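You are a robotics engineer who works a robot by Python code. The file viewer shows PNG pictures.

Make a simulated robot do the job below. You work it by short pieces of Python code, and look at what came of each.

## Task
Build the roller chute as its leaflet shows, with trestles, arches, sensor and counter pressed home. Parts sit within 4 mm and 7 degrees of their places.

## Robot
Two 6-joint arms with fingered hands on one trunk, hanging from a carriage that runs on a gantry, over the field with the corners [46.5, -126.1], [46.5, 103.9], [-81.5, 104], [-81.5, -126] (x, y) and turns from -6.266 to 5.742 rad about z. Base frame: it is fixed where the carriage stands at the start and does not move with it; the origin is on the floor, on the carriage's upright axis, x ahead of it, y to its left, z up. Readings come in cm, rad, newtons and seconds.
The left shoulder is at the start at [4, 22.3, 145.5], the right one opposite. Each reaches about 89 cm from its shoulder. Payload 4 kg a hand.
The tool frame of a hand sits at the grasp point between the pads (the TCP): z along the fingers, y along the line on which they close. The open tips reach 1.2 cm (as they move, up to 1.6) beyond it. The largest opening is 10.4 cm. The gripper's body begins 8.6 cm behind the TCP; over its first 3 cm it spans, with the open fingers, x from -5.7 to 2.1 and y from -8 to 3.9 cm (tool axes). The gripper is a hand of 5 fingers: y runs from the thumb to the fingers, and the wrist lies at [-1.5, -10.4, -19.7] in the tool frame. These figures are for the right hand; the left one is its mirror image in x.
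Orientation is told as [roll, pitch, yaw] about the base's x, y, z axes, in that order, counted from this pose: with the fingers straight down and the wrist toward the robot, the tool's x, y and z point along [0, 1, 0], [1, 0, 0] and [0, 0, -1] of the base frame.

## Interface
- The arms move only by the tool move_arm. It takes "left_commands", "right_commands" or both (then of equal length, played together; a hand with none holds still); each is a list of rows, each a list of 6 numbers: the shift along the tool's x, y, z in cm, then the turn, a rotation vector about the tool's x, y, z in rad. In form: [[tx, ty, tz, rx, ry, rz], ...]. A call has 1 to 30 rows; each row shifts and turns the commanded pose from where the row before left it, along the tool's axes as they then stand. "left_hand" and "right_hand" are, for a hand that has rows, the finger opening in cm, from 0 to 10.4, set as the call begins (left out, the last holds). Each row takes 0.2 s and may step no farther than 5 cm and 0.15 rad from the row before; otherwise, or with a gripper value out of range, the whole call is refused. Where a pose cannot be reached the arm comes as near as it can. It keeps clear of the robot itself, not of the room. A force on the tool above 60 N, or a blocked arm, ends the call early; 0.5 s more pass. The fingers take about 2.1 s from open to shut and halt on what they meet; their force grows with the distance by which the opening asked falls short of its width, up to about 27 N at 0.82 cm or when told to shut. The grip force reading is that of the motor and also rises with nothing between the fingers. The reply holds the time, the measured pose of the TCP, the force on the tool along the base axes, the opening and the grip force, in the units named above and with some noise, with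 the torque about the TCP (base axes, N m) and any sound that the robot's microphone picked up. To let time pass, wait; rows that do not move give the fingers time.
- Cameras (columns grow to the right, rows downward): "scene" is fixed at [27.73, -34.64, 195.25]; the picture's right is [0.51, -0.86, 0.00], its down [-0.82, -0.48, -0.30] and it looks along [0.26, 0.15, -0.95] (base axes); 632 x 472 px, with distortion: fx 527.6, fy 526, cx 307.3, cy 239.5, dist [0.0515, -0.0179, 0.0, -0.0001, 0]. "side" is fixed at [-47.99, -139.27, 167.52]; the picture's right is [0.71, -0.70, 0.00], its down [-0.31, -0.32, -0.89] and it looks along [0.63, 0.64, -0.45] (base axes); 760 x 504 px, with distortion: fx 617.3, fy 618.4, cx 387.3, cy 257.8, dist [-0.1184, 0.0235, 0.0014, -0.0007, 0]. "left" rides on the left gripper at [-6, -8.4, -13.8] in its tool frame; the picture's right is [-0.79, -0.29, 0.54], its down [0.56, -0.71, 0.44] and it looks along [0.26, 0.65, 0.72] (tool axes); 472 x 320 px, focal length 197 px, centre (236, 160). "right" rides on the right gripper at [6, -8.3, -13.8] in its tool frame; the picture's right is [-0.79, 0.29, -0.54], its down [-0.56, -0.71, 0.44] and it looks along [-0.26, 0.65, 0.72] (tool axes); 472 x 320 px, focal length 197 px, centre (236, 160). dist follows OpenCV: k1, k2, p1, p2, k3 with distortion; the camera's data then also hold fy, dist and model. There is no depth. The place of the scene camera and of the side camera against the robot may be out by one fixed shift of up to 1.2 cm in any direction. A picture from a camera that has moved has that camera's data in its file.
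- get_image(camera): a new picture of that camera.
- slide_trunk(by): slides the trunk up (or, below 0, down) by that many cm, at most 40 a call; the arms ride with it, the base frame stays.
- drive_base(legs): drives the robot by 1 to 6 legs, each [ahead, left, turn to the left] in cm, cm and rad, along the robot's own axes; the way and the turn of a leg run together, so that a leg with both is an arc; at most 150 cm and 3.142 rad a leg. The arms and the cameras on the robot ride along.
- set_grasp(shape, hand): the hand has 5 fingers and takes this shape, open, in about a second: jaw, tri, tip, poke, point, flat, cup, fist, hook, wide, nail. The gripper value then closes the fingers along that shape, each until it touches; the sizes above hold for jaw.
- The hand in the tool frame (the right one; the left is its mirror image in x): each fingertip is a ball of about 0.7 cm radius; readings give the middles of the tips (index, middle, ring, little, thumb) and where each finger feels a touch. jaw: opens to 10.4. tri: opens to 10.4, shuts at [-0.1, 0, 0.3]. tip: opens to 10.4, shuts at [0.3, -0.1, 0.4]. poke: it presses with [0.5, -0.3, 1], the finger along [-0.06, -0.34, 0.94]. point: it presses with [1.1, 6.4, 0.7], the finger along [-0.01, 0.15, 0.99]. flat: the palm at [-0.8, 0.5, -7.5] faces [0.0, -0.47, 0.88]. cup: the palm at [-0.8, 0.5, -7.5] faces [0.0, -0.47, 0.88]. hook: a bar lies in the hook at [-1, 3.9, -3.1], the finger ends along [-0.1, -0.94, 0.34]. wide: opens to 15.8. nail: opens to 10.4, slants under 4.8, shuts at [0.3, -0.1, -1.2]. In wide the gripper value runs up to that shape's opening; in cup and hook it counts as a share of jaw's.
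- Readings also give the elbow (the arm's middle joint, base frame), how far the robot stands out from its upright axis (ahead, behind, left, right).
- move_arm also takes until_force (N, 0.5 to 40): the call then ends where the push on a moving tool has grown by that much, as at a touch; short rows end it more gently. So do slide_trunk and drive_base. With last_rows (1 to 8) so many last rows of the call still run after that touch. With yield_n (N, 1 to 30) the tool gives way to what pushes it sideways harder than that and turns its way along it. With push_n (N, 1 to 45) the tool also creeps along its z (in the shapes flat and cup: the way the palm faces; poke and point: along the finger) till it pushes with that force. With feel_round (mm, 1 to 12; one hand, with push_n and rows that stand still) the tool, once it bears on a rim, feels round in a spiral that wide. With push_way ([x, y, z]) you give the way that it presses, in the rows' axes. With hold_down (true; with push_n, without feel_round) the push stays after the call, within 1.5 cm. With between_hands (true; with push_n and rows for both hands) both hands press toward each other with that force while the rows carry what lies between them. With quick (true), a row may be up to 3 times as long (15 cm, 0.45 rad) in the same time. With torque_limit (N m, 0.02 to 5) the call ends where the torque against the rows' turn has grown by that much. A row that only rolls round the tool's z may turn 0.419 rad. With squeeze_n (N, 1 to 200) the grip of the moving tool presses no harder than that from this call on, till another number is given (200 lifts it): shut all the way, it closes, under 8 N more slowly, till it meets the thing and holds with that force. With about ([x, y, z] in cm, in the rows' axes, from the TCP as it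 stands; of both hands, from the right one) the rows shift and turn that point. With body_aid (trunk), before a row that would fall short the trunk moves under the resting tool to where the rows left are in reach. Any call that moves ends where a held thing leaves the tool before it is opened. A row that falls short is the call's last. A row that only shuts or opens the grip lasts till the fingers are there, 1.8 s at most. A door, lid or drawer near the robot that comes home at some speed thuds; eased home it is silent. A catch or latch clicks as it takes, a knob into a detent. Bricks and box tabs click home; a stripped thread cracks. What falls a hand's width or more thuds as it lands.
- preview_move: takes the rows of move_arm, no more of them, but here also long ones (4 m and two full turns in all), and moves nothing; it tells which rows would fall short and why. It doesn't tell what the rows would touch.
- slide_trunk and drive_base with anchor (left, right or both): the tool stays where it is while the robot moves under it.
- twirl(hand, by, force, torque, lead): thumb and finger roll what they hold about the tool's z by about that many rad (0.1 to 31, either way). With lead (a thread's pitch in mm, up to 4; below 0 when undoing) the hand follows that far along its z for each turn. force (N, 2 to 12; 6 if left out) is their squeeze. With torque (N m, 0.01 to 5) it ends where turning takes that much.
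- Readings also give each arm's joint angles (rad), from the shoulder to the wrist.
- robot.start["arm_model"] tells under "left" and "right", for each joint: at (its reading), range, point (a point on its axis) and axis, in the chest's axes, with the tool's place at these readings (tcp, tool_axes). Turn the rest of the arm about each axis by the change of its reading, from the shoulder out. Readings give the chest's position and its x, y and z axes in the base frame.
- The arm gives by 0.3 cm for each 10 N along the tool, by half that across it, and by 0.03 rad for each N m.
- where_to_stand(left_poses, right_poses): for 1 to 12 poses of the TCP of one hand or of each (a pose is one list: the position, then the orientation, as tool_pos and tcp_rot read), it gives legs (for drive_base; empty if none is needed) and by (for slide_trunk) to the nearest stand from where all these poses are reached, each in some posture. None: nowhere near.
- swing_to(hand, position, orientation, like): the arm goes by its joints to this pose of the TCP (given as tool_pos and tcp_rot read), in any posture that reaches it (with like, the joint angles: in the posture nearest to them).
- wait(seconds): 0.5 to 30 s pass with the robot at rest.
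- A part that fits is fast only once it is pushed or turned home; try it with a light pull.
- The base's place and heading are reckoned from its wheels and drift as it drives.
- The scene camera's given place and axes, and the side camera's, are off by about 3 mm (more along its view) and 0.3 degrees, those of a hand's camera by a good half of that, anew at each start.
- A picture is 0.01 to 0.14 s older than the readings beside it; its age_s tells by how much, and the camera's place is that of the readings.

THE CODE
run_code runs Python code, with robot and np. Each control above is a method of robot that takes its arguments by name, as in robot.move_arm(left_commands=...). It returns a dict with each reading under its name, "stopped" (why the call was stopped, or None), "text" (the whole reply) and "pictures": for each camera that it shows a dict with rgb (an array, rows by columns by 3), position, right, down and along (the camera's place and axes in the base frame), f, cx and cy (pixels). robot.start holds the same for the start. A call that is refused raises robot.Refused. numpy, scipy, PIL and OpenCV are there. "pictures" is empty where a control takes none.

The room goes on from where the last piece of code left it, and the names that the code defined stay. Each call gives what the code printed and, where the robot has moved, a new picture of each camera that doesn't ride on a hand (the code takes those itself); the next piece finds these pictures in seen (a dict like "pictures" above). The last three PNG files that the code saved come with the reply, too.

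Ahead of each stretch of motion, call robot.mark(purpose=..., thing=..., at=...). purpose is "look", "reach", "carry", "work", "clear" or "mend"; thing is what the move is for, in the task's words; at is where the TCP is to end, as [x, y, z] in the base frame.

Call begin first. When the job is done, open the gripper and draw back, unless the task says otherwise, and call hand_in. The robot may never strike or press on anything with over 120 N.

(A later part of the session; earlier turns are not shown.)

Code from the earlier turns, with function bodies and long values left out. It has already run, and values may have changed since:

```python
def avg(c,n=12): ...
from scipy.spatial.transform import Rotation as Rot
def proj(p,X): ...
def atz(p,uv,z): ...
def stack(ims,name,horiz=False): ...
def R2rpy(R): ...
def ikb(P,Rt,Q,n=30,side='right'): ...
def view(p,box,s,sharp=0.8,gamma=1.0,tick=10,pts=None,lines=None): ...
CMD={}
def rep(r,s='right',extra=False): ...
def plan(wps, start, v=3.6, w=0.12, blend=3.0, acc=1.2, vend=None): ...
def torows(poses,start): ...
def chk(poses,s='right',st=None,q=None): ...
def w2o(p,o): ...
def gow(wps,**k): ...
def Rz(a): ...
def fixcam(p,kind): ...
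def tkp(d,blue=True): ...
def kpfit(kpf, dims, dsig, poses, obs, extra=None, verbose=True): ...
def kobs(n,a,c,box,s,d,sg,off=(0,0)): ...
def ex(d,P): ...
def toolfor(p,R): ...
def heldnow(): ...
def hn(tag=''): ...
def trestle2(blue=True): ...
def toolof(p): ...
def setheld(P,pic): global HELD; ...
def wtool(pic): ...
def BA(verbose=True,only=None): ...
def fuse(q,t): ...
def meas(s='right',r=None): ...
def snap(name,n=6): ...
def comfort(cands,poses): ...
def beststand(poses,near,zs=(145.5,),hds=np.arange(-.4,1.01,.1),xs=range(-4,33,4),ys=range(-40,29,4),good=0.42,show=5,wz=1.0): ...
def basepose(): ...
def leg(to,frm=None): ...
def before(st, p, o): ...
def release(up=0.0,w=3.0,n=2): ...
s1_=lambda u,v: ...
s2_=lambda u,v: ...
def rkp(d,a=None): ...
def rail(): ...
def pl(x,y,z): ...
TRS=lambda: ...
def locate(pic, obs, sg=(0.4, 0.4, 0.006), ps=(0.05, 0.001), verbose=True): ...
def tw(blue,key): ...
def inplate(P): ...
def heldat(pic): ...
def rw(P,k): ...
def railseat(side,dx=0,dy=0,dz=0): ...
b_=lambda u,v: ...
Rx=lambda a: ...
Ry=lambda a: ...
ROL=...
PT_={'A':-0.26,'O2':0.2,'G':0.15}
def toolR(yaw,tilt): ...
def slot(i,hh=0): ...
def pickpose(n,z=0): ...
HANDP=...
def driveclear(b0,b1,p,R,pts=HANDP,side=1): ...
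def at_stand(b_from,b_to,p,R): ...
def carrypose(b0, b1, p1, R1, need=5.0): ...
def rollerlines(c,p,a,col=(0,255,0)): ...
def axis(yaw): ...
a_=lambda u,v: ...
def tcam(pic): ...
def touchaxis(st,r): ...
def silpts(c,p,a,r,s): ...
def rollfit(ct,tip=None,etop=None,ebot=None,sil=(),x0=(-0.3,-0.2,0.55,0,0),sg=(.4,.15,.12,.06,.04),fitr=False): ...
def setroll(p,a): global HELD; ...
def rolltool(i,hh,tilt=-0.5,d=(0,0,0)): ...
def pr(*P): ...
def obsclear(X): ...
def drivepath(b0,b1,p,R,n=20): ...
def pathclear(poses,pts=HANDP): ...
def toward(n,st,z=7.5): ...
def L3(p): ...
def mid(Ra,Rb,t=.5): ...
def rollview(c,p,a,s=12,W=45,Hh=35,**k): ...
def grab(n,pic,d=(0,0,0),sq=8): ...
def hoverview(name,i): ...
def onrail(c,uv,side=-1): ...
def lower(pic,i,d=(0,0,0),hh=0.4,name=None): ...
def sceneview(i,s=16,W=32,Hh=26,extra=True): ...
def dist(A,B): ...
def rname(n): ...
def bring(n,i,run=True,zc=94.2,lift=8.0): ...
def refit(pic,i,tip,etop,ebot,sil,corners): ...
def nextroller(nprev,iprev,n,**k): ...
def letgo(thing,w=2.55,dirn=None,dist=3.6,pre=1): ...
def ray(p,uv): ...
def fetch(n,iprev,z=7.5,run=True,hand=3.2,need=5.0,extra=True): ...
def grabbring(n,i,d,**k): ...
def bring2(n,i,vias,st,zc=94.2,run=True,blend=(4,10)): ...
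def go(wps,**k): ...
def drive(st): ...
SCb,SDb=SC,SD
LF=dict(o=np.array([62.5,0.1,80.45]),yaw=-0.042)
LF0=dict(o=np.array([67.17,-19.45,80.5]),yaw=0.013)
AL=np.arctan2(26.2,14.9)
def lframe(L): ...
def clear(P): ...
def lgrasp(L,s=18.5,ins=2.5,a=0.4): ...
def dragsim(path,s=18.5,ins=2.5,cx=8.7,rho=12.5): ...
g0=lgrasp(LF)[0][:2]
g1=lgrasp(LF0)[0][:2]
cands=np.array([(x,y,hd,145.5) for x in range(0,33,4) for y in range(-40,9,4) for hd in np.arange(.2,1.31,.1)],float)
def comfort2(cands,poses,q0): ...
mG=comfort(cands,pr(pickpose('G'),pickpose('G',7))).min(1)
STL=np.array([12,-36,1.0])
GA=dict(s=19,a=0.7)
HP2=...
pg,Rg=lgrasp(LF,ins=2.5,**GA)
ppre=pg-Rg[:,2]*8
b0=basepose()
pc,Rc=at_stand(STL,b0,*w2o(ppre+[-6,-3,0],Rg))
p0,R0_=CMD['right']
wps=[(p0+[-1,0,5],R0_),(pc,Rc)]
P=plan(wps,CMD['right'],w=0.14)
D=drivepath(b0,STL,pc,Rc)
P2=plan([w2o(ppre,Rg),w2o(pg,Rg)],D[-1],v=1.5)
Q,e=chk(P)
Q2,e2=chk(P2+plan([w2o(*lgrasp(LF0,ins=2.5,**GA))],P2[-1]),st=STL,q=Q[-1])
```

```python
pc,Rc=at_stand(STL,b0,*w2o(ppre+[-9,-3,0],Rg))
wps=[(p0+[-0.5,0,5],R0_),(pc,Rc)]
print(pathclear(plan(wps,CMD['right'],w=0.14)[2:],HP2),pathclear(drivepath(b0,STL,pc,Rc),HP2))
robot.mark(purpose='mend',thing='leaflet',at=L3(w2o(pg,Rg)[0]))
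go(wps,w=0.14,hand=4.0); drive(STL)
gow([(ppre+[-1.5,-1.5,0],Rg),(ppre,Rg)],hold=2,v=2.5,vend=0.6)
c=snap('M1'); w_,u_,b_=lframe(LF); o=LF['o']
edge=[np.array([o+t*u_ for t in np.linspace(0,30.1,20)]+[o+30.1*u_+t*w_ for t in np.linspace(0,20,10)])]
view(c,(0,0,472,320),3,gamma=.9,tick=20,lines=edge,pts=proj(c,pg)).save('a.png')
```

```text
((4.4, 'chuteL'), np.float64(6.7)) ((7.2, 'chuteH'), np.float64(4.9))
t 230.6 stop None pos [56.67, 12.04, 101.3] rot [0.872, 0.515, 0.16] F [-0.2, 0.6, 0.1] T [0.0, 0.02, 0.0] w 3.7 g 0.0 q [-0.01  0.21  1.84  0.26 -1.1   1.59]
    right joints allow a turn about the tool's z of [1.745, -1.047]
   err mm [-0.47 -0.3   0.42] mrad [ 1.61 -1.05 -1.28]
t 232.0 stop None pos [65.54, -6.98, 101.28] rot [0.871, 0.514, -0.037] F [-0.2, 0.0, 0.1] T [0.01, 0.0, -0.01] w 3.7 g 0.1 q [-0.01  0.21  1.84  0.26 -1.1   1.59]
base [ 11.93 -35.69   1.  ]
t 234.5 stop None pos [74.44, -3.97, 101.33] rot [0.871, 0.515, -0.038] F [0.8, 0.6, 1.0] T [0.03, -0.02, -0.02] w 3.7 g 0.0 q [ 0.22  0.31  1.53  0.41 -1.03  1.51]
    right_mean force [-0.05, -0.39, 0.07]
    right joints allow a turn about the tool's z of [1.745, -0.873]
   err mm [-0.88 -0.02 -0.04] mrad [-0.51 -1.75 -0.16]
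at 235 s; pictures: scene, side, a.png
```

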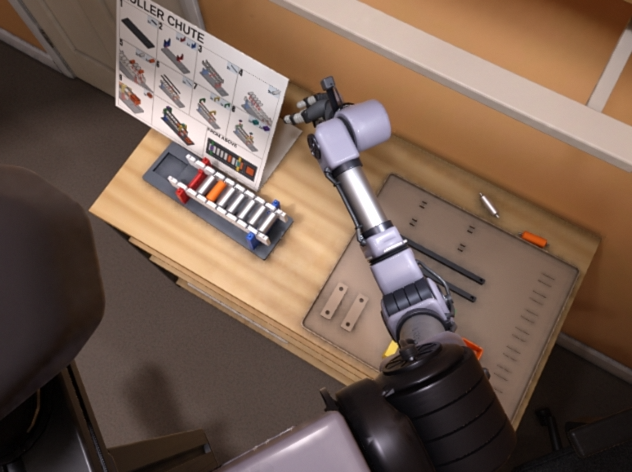

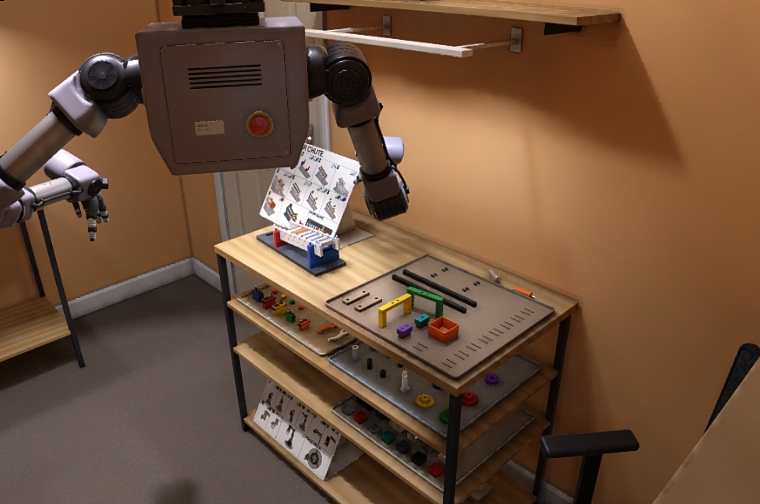

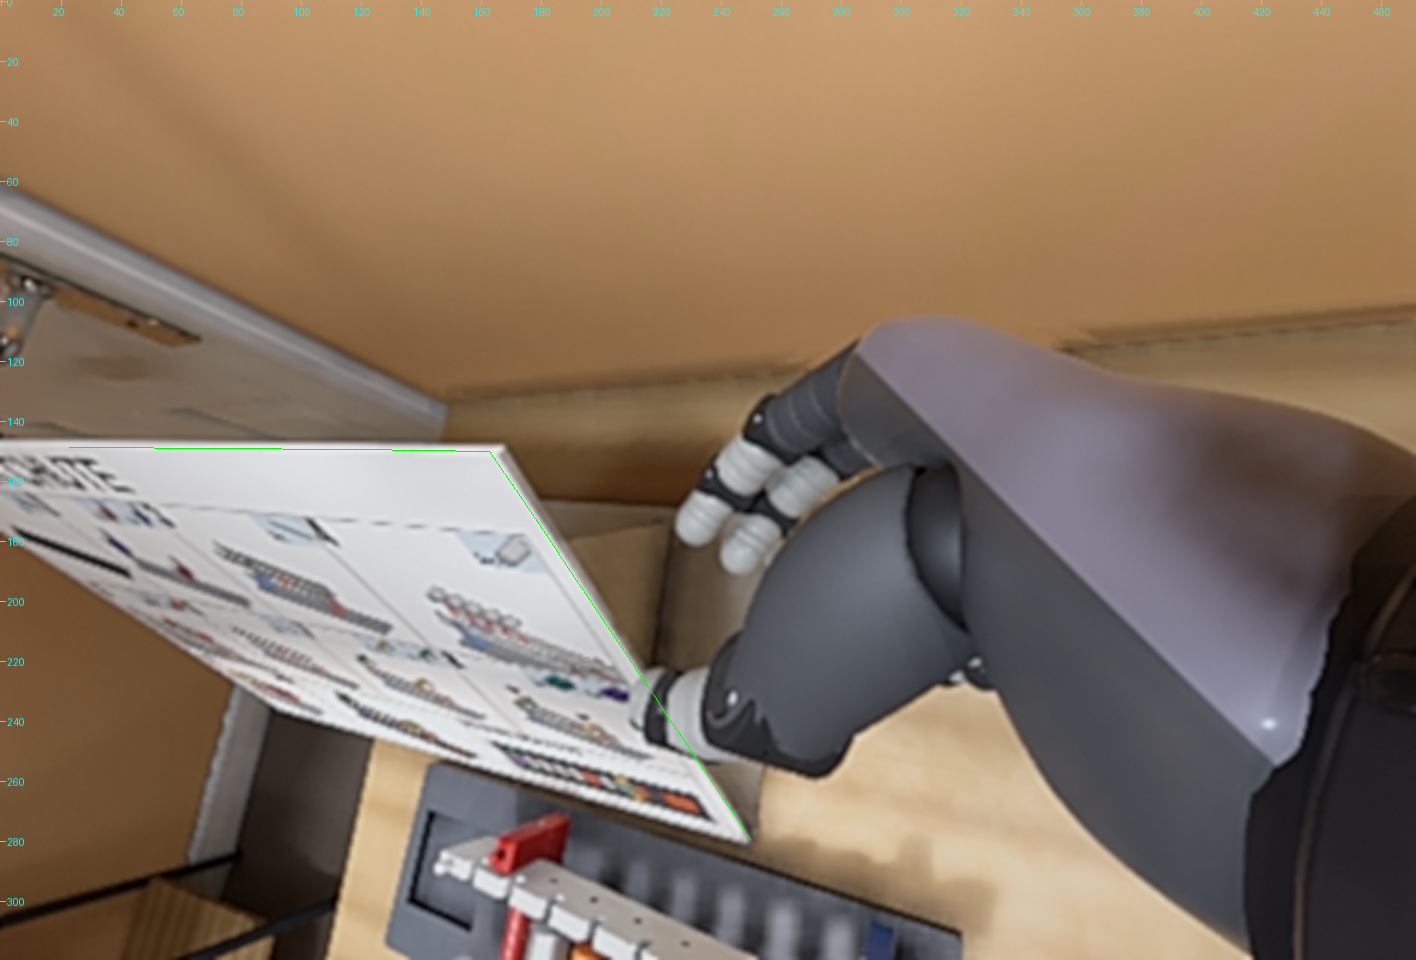

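```python
r=gow([(pg,Rg)],v=2.0,acc=0.8,vend=0.5,hand=3.0)
r=robot.move_arm(right_commands=[[0]*6],right_hand=0.0,squeeze_n=16); rep(r)
c=snap('M2'); view(c,(0,0,472,320),3,gamma=.9,tick=20,lines=edge).save('a.png')
```

```text
t 236.2 stop None pos [72.07, 2.33, 96.8] rot [0.874, 0.516, -0.036] F [-0.3, 0.2, 0.3] T [0.01, -0.02, 0.03] w 2.98 g 0.0 q [ 0.35  0.14  1.27  0.27 -0.89  1.45]
    right joints allow a turn about the tool's z of [1.222, -0.698]
   err mm [-1.36  1.03 -0.67] mrad [ 0.1  -1.31  0.48]
t 237.9 stop None pos [71.98, 2.24, 96.76] rot [0.874, 0.517, -0.038] F [-0.6, 1.7, -0.1] T [-0.03, -0.03, -0.02] w 0.15 g 16.2 q [ 0.35  0.14  1.26  0.27 -0.89  1.45]
    right_mean force [-0.21, -0.03, -0.01]
    right_touch [[0.62, 0.07, 0.26], [-1.05, 0.07, 0.3], None, None, [0.0, -0.19, 0.25]]
    right joints allow a turn about the tool's z of [1.222, -0.698]
at 238 s; pictures: scene, side, a.png
```

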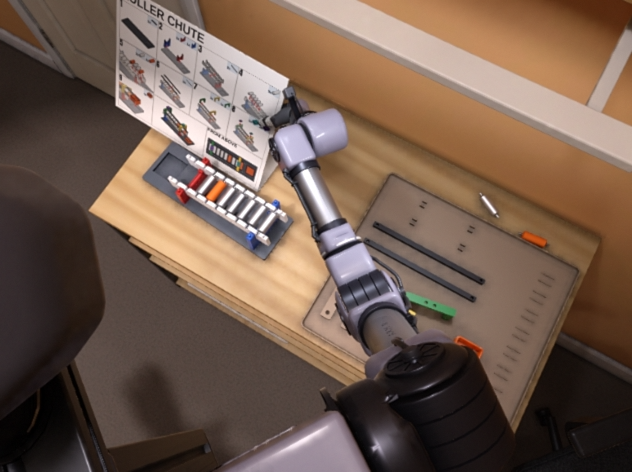

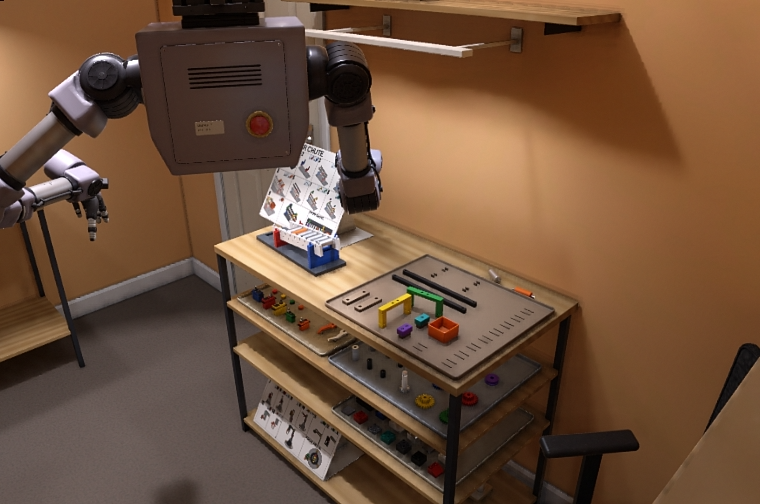

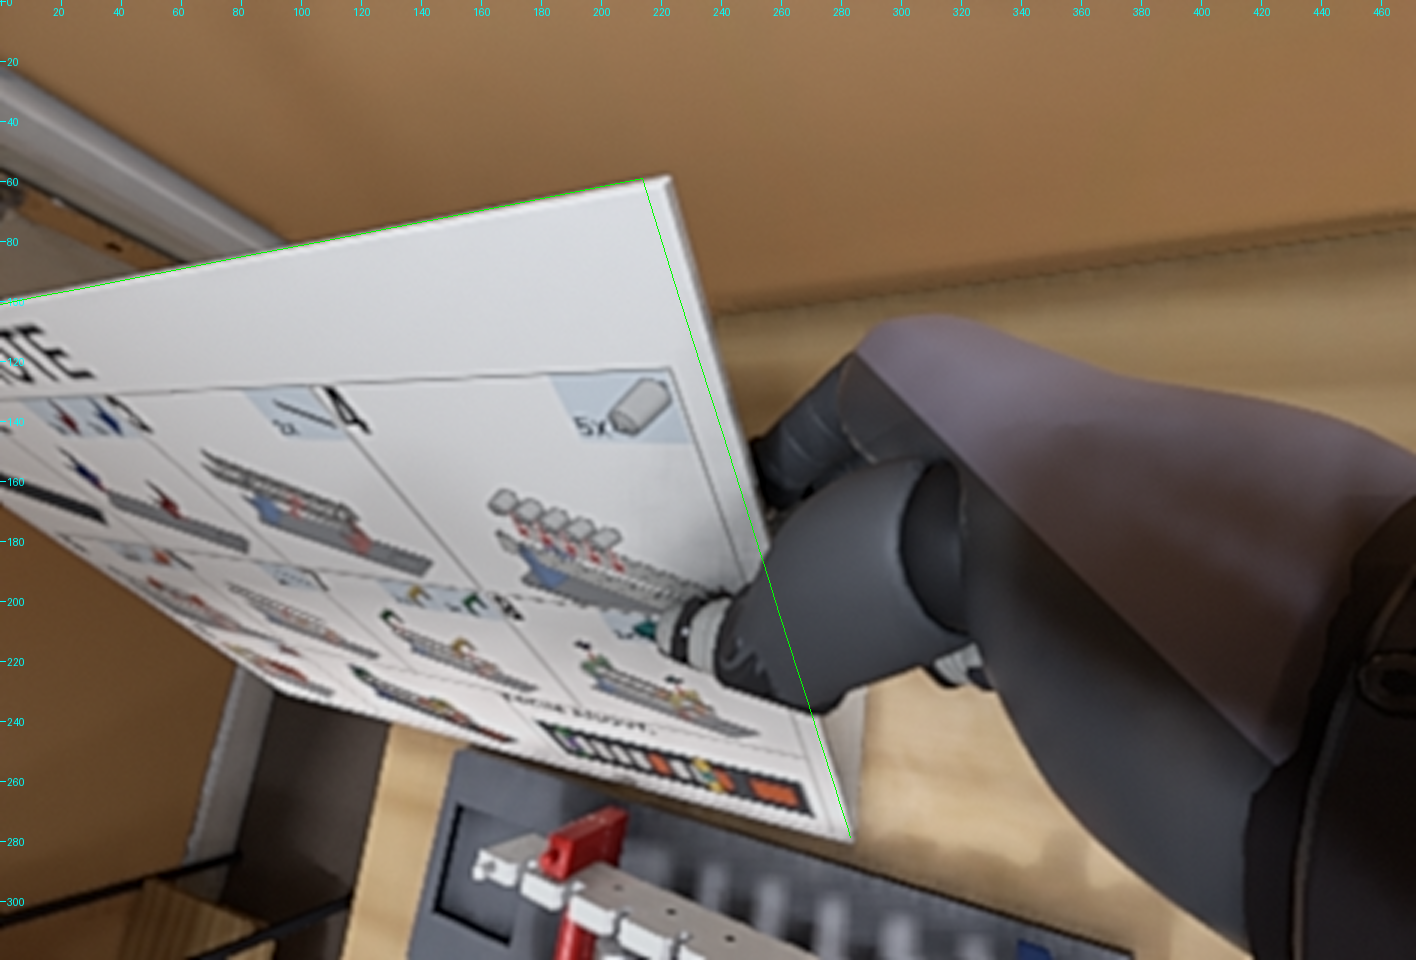

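```python
def lmid(t): return dict(o=LF['o']+(LF0['o']-LF['o'])*t*[1,1,0],yaw=LF['yaw']+(LF0['yaw']-LF['yaw'])*t*t)
def loutline(L):
    w,u,b=lframe(L); o=L['o']; f=np.array([w[1],-w[0],0]); C=[o+19*f,o,o+30.1*u,o+30.1*u+42.1*w,o+42.1*w,o]
    return [np.linspace(a,b_,8) for a,b_ in zip(C,C[1:])]
LFs=dict(LF)
r=gow([lgrasp(lmid(.5),ins=2.5,**GA)],v=1.0,acc=0.35,until_force=10)
SC=fixcam(avg('scene',4),'scene'); SD=fixcam(avg('side',4),'side')
stack([view(SC,(80,0,400,290),3,gamma=.8,lines=loutline(lmid(.5))),view(SD,(220,125,440,285),4,gamma=.8,lines=loutline(lmid(.5)))],'a.png',True)
```

```text
t 242.3 stop None pos [74.45, -7.28, 96.85] rot [0.873, 0.516, -0.028] F [-0.2, 1.2, 0.1] T [0.03, -0.07, -0.01] w 0.15 g 16.1 q [ 0.14  0.35  1.48  0.48 -0.9   1.45]
    right_touch [[0.56, 0.11, 0.42], [-1.1, 0.18, 0.23], None, None, [-0.03, -0.17, 0.23]]
    right joints allow a turn about the tool's z of [1.571, -0.698]
   err mm [-0.81  1.61 -0.  ] mrad [ 0.56 -2.61 -3.56]
at 242 s; pictures: scene, side, a.png
```

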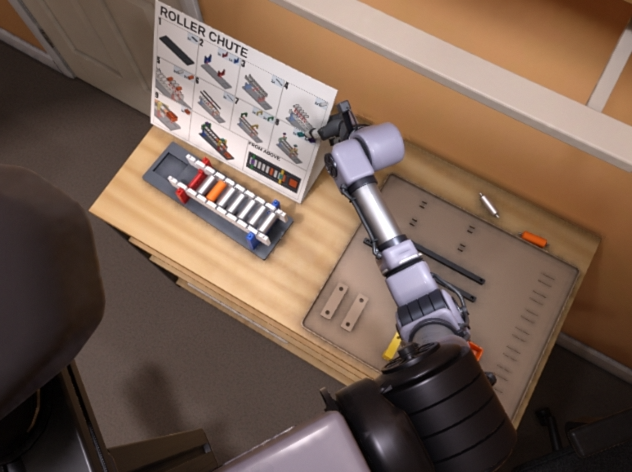

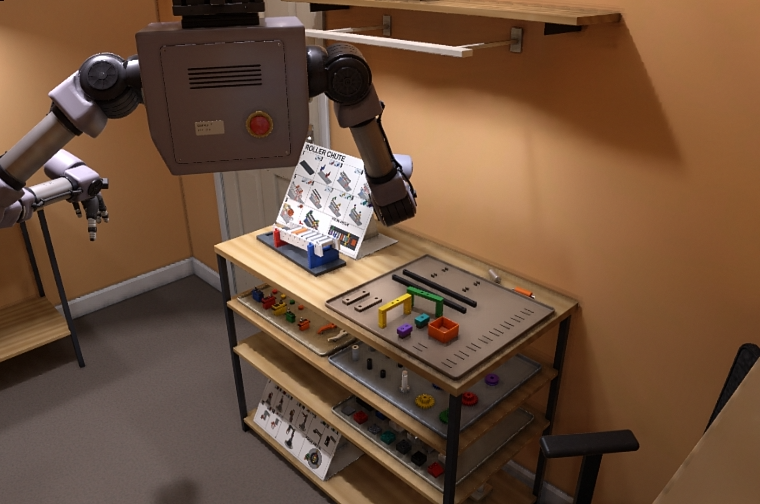

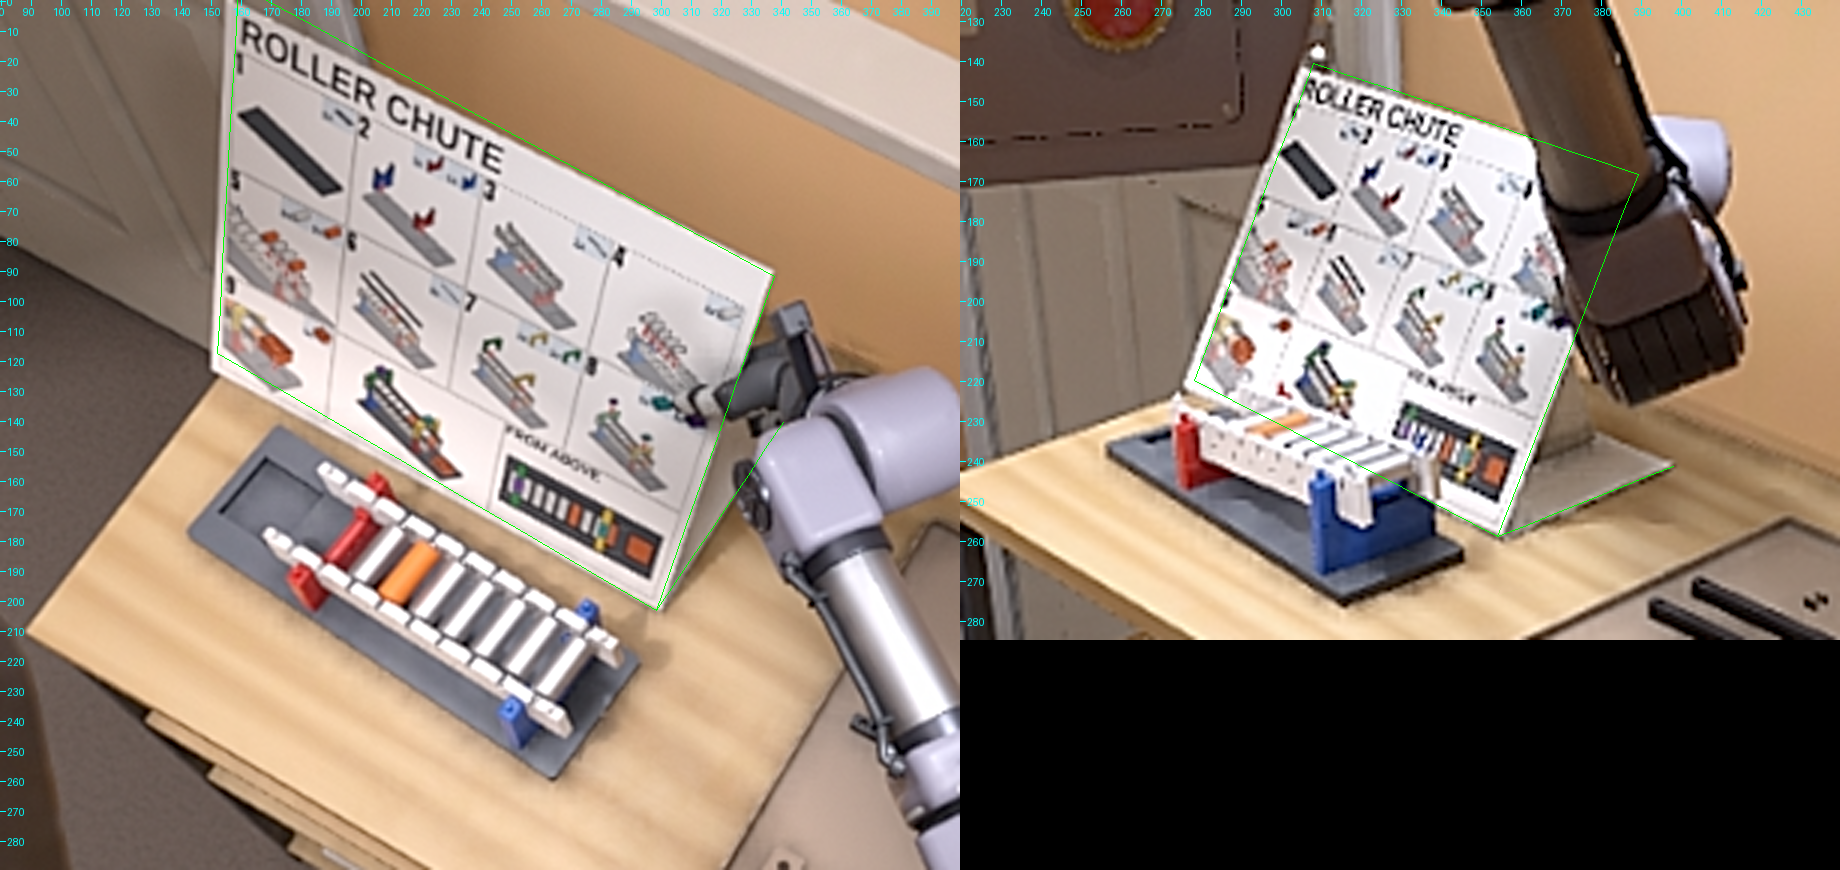

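```python
pt,_=lgrasp(lmid(1),ins=2.5,**GA); _,Rt=lgrasp(dict(o=LF['o'],yaw=-0.045),ins=2.5,**GA)
r=gow([(pt+[0.15,0.1,0],Rt)],v=1.0,acc=0.35,until_force=10)
SC=fixcam(avg('scene',4),'scene'); SD=fixcam(avg('side',4),'side')
stack([view(SC,(80,0,400,290),3,gamma=.8,lines=loutline(LF0)),view(SD,(220,125,440,285),4,gamma=.8,lines=loutline(LF0))],'a.png',True)
```

```text
t 246.8 stop None pos [76.9, -16.56, 96.81] rot [0.866, 0.52, -0.037] F [-0.4, 1.1, 0.8] T [0.02, -0.03, 0.02] w 0.07 g 16.2 q [-0.07  0.6   1.58  0.71 -0.79  1.5 ]
    right_touch [[0.61, 0.07, 0.33], [-0.99, 0.22, 0.28], None, None, [-0.01, -0.21, 0.31]]
    right joints allow a turn about the tool's z of [1.745, -0.524]
   err mm [-1.11  1.22 -0.16] mrad [-3.43  3.    5.58]
at 247 s; pictures: scene, side, a.png
```

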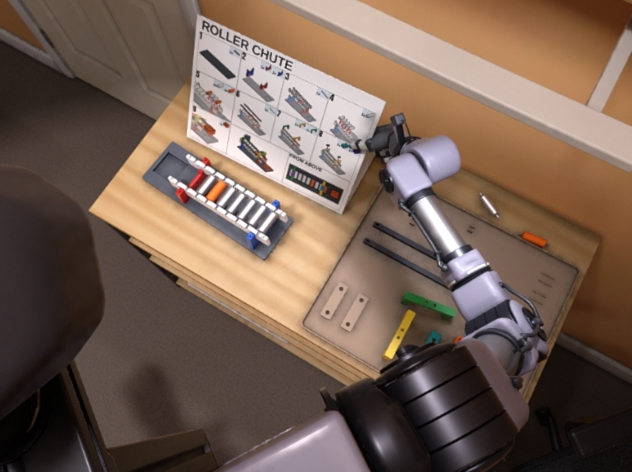

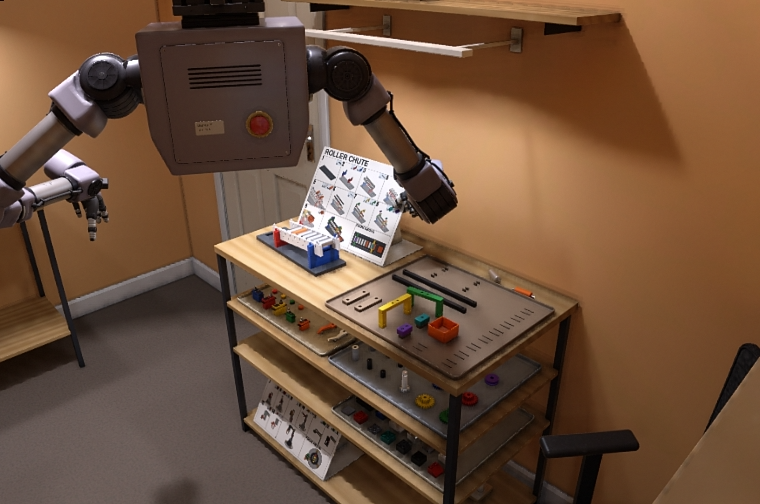

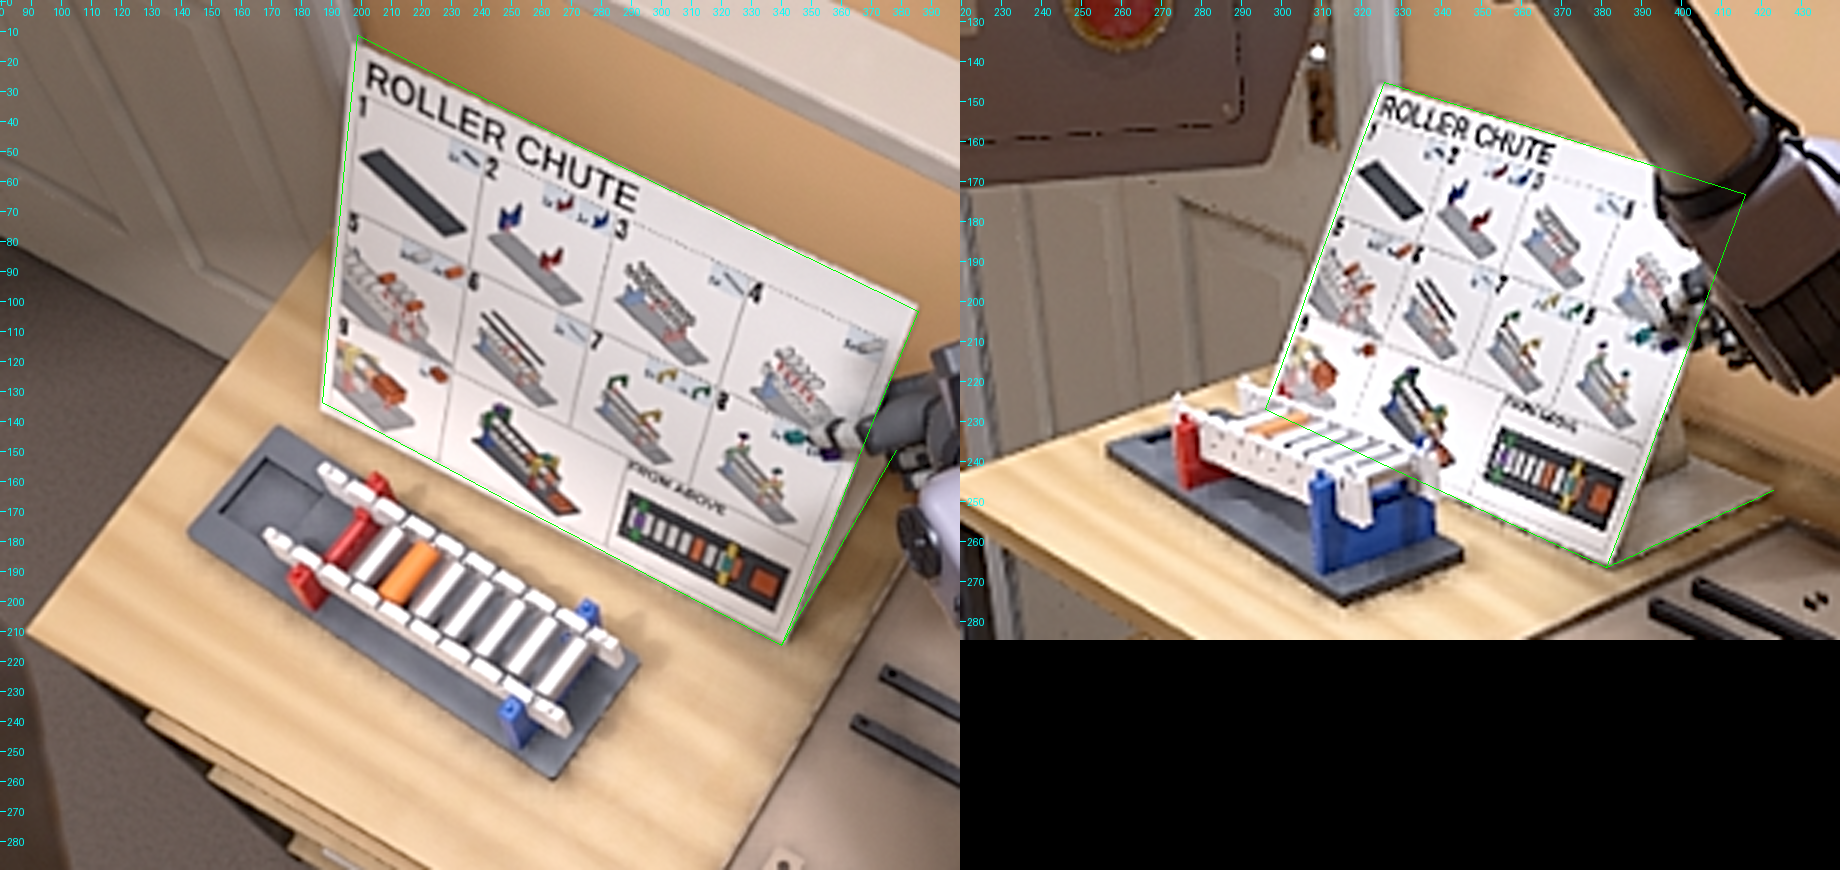

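```python
LF=dict(o=np.array([67.4,-19.3,80.45]),yaw=0.03)
p0,R0_=CMD['right']
robot.mark(purpose='clear',thing='leaflet',at=L3(p0-R0_[:,2]*6))
poses=[(p0,R0_)]*3+plan([(p0-R0_[:,2]*6,R0_)],CMD['right'],v=2.5,acc=0.8,vend=1.5)
r=robot.move_arm(right_commands=torows(poses,CMD['right']),right_hand=3.1); rep(r); assert not r['stopped']; CMD['right']=poses[-1]
PT_['G']=0.12; ROL['G']=(86.1,-47.6,81.17,-0.46)
p0,R0_=CMD['right']; pc,Rc=w2o(*pickpose('G',5.5))
wps=[(np.array([80.5,-33,97]),mid(R0_,Rc,.35)),(pc+[-1.5,1,3],Rc),(pc,Rc)]
P=plan(wps,CMD['right'],w=0.14); print([(float(pathclear([q],HP2)[1])) for q in P]); go(wps,dry=True,w=0.14)
assert min(pathclear([q],HP2)[1] for q in P[2:])>0.3
robot.mark(purpose='reach',thing='silver roller',at=L3(w2o(*pickpose('G'))[0]))
r=go(wps,w=0.14,vend=0.6,hold=2)
c=snap('kG2',10); x,y,zz,yw=ROL['G']; print(wtool('kG2')[0])
rollview(c,np.array([x,y,zz]),axis(yw),s=11,W=50,Hh=40,gamma=0.7).save('a.png')
SC=fixcam(avg('scene',4),'scene'); view(SC,(80,0,400,290),2,gamma=.8,lines=loutline(LF0)).save('b.png')
```

```text
t 249.9 stop None pos [78.57, -21.15, 99.98] rot [0.866, 0.52, -0.039] F [-0.3, 0.0, 0.6] T [-0.03, -0.01, -0.04] w 3.25 g 0.0 q [-0.21  0.82  1.68  0.84 -0.71  1.6 ]
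    right joints allow a turn about the tool's z of [1.92, -0.524]
[2.5, 4.8, 5.5, 5.3, 5.0, 4.6, 4.2, 3.6, 2.9, 2.1, 1.2, 0.8]
rows 12 ikerr 0.0 qmin [-0.47  0.64  1.16 -0.17 -1.06  1.64] qmax [-0.19  0.96  1.72  0.81 -0.7   1.88] maxstep 0.13379190034447838
every row is in reach
right fingertips at the last pose, as now bent (base frame): [[88.5, -47.7, 86.9], [87.8, -49.3, 86.8], [83.8, -49.1, 92.4], [82.9, -50.4, 93.0], [84.1, -46.4, 86.4]]
t 253.0 stop None pos [86.06, -47.35, 86.77] rot [0.001, -0.114, -0.459] F [-0.9, -0.8, -0.2] T [0.01, -0.03, 0.0] w 3.25 g 0.0 q [-0.19  0.64  1.17 -0.16 -0.95  1.69]
    right_mean force [-0.04, -0.34, -0.02]
    right joints allow a turn about the tool's z of [1.222, -0.873]
   err mm [-1.9   1.59 -1.86] mrad [ 3.45  4.92 -1.85]
[ 85.96 -47.47  86.82]
at 253 s; pictures: scene, side, a.png, b.png
```

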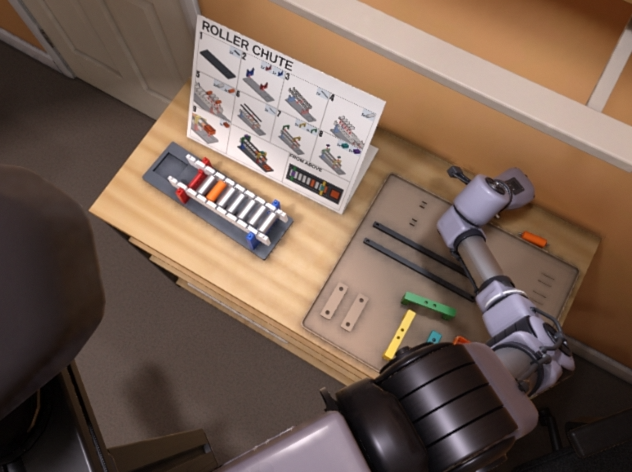

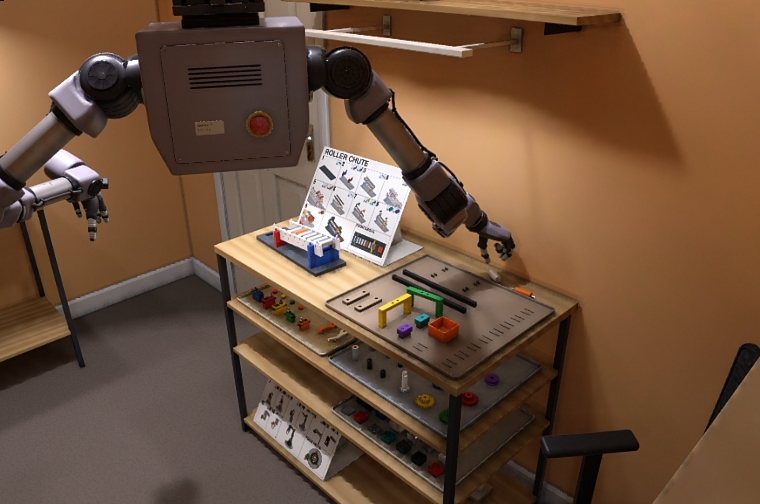

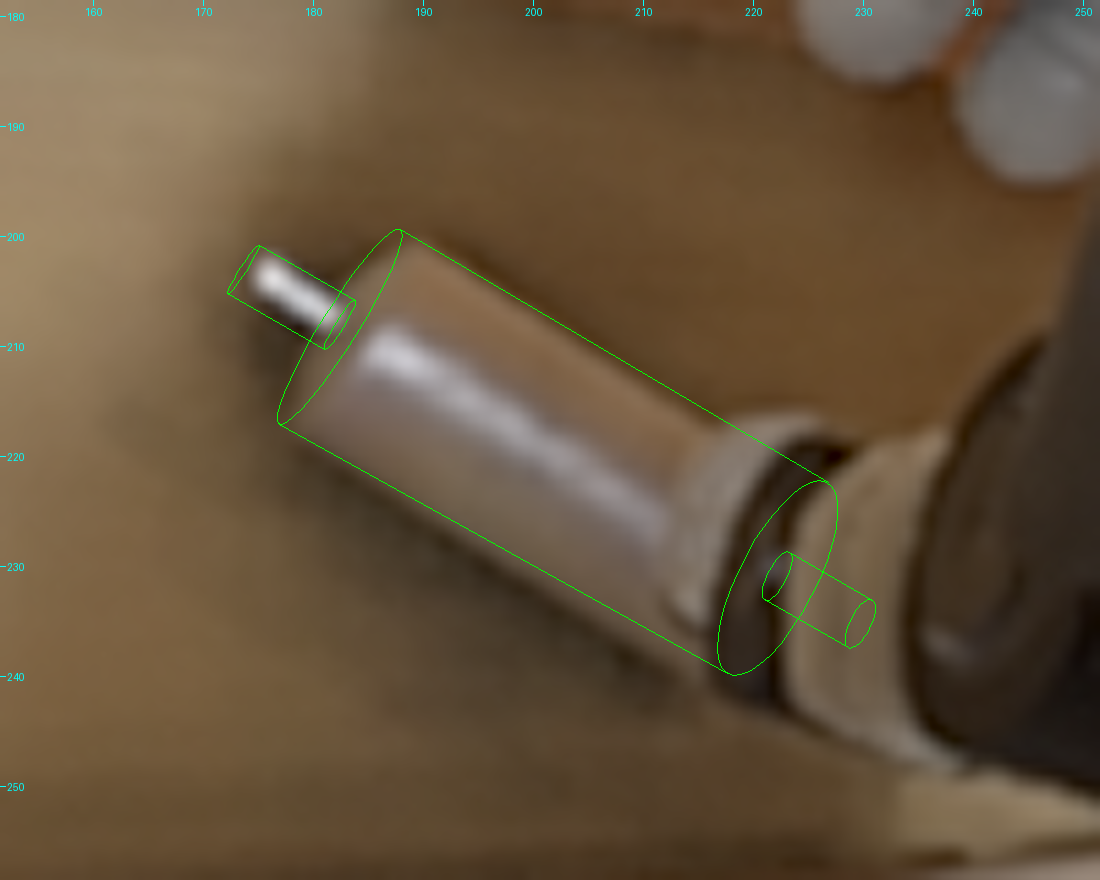

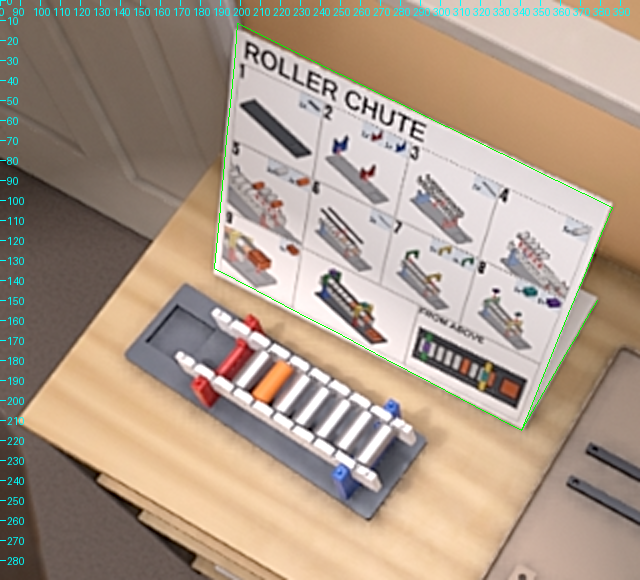

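```python
CMD['right']=w2o(*wtool('kG2')); p,R=pickpose('G'); p=p+[-0.08,0.0,0.03]+R[:,0]*0.15
r=gow([(p+[0,0,1.2],R)],v=2.6,acc=0.9,vend=1.0,hand=2.9)
r=gow([(p,R)],v=0.5,acc=0.3,until_force=3)
r=robot.move_arm(right_commands=[[0]*6],right_hand=0.0,squeeze_n=10); rep(r)
T=r['right_touch']; setroll([-0.2,(T[0][1]+T[1][1])/4+T[4][1]/2,0.4],[1,0.0,0])
c=snap('G1'); ct=tcam('G1'); print(wtool('G1')[0])
stack([view(ct,(180,160,255,222),12,gamma=0.7,lines=rollerlines(ct,HELD[0],HELD[1][:,0],(255,0,0))),view(ct,(180,160,255,222),12,gamma=0.7)],'a.png')
```

```text
t 254.2 stop None pos [86.17, -47.34, 82.73] rot [-0.003, -0.121, -0.457] F [-0.4, -0.5, -0.2] T [-0.01, 0.01, 0.01] w 2.81 g 0.0 q [-0.08  0.56  0.93 -0.28 -0.81  1.71]
    right joints allow a turn about the tool's z of [0.873, -0.873]
   err mm [0.07 0.14 0.07] mrad [-3.76 -1.09 -1.91]
t 255.4 stop None pos [86.41, -47.31, 81.62] rot [-0.005, -0.121, -0.459] F [-0.2, 1.0, 0.6] T [-0.02, 0.0, 0.01] w 2.81 g 0.0 q [-0.04  0.55  0.84 -0.32 -0.76  1.73]
    right joints allow a turn about the tool's z of [0.698, -0.698]
   err mm [0.95 1.08 0.85] mrad [-4.36 -0.99 -1.09]
t 256.9 stop None pos [86.26, -47.37, 81.67] rot [-0.005, -0.121, -0.459] F [-0.6, 0.0, 1.3] T [-0.03, -0.02, -0.01] w 1.39 g 10.1 q [-0.04  0.55  0.85 -0.32 -0.76  1.73]
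    right_mean force [0.29, -0.03, 0.56]
    right_touch [[0.72, 0.99, 0.49], [-1.0, 0.87, 0.52], None, None, [-0.04, -0.92, 0.43]]
    right joints allow a turn about the tool's z of [0.698, -0.698]
[ 86.13 -47.48  81.68]
at 257 s; pictures: scene, side, a.png
```

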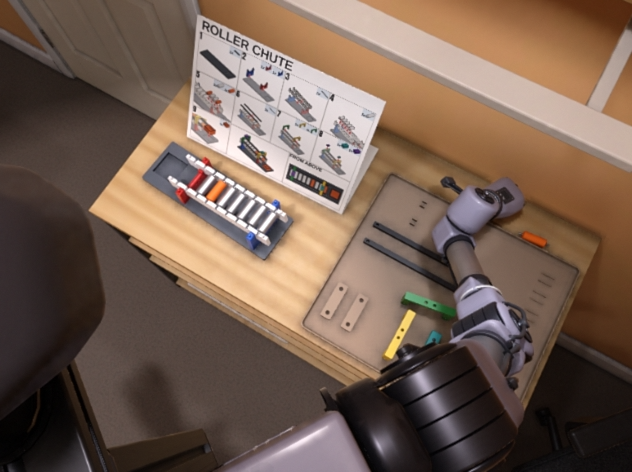

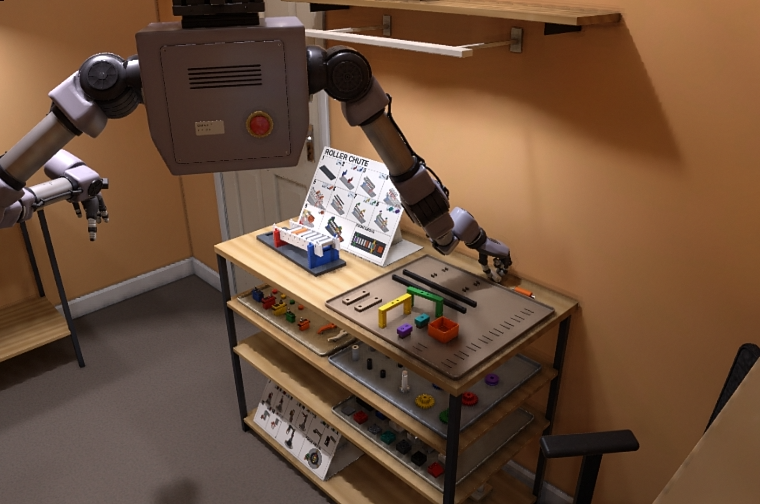

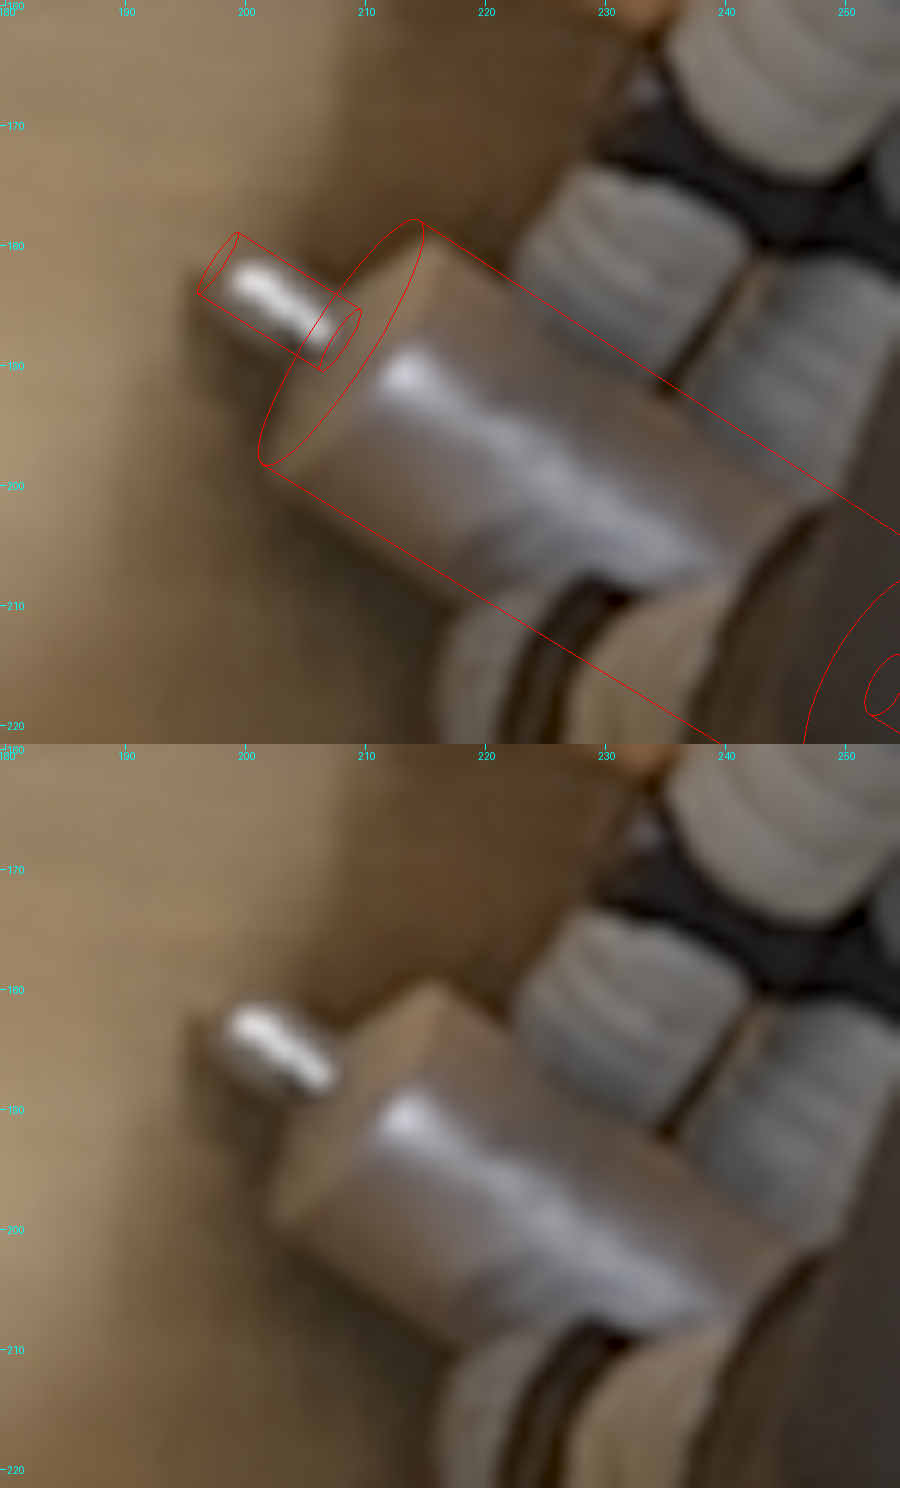

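```python
setroll([-0.33,-0.05,0.55],[1,0.02,0])
st=np.array([10,-27,1.2]); b0=basepose(); P1=w2o(*rolltool(8,2.2)); pc,Rc=carrypose(b0,st,np.array([P1[0][0],P1[0][1]-0.5,93.2]),P1[1],need=4); print(pc)
p0=CMD['right'][0]
bring2('G',8,[np.r_[p0+[-1.2,0.3,7.5],0.03],(63,-27,94.4,0.6)],st,run=False)
```

```text
[63.1  -9.51 93.2 ]
[(19.6, 1.4), (21.2, 1.7), (21.0, 2.8), (19.3, 5.0), (17.4, 7.5), (15.8, 10.1), (14.7, 12.5), (14.2, 12.5), (13.5, 10.4), (13.3, 8.5), (14.2, 7.5), (12.0, 7.2), (8.9, 6.1), (6.4, 5.3), (4.6, 5.1), (2.8, 4.9), (2.6, 4.9), (2.7, 4.9)]
to [63.1  -9.51 94.2 ] clear ((2.6, 'chuteH'), np.float64(4.9)) ((2.5, 'chuteH'), np.float64(4.9))
rows 18 ikerr 0.0 qmin [-0.37  0.04  0.93 -0.29 -1.6  -0.32] qmax [ 0.38  0.68  1.9   0.1  -0.8   1.71] maxstep 0.20725277618657167
every row is in reach
right fingertips at the last pose, as now bent (base frame): [[62.7, -8.3, 93.1], [64.3, -8.8, 93.1], [66.2, -8.0, 99.8], [67.7, -8.4, 100.4], [62.7, -11.0, 94.6]]
at 257 s; pictures: scene, side
```

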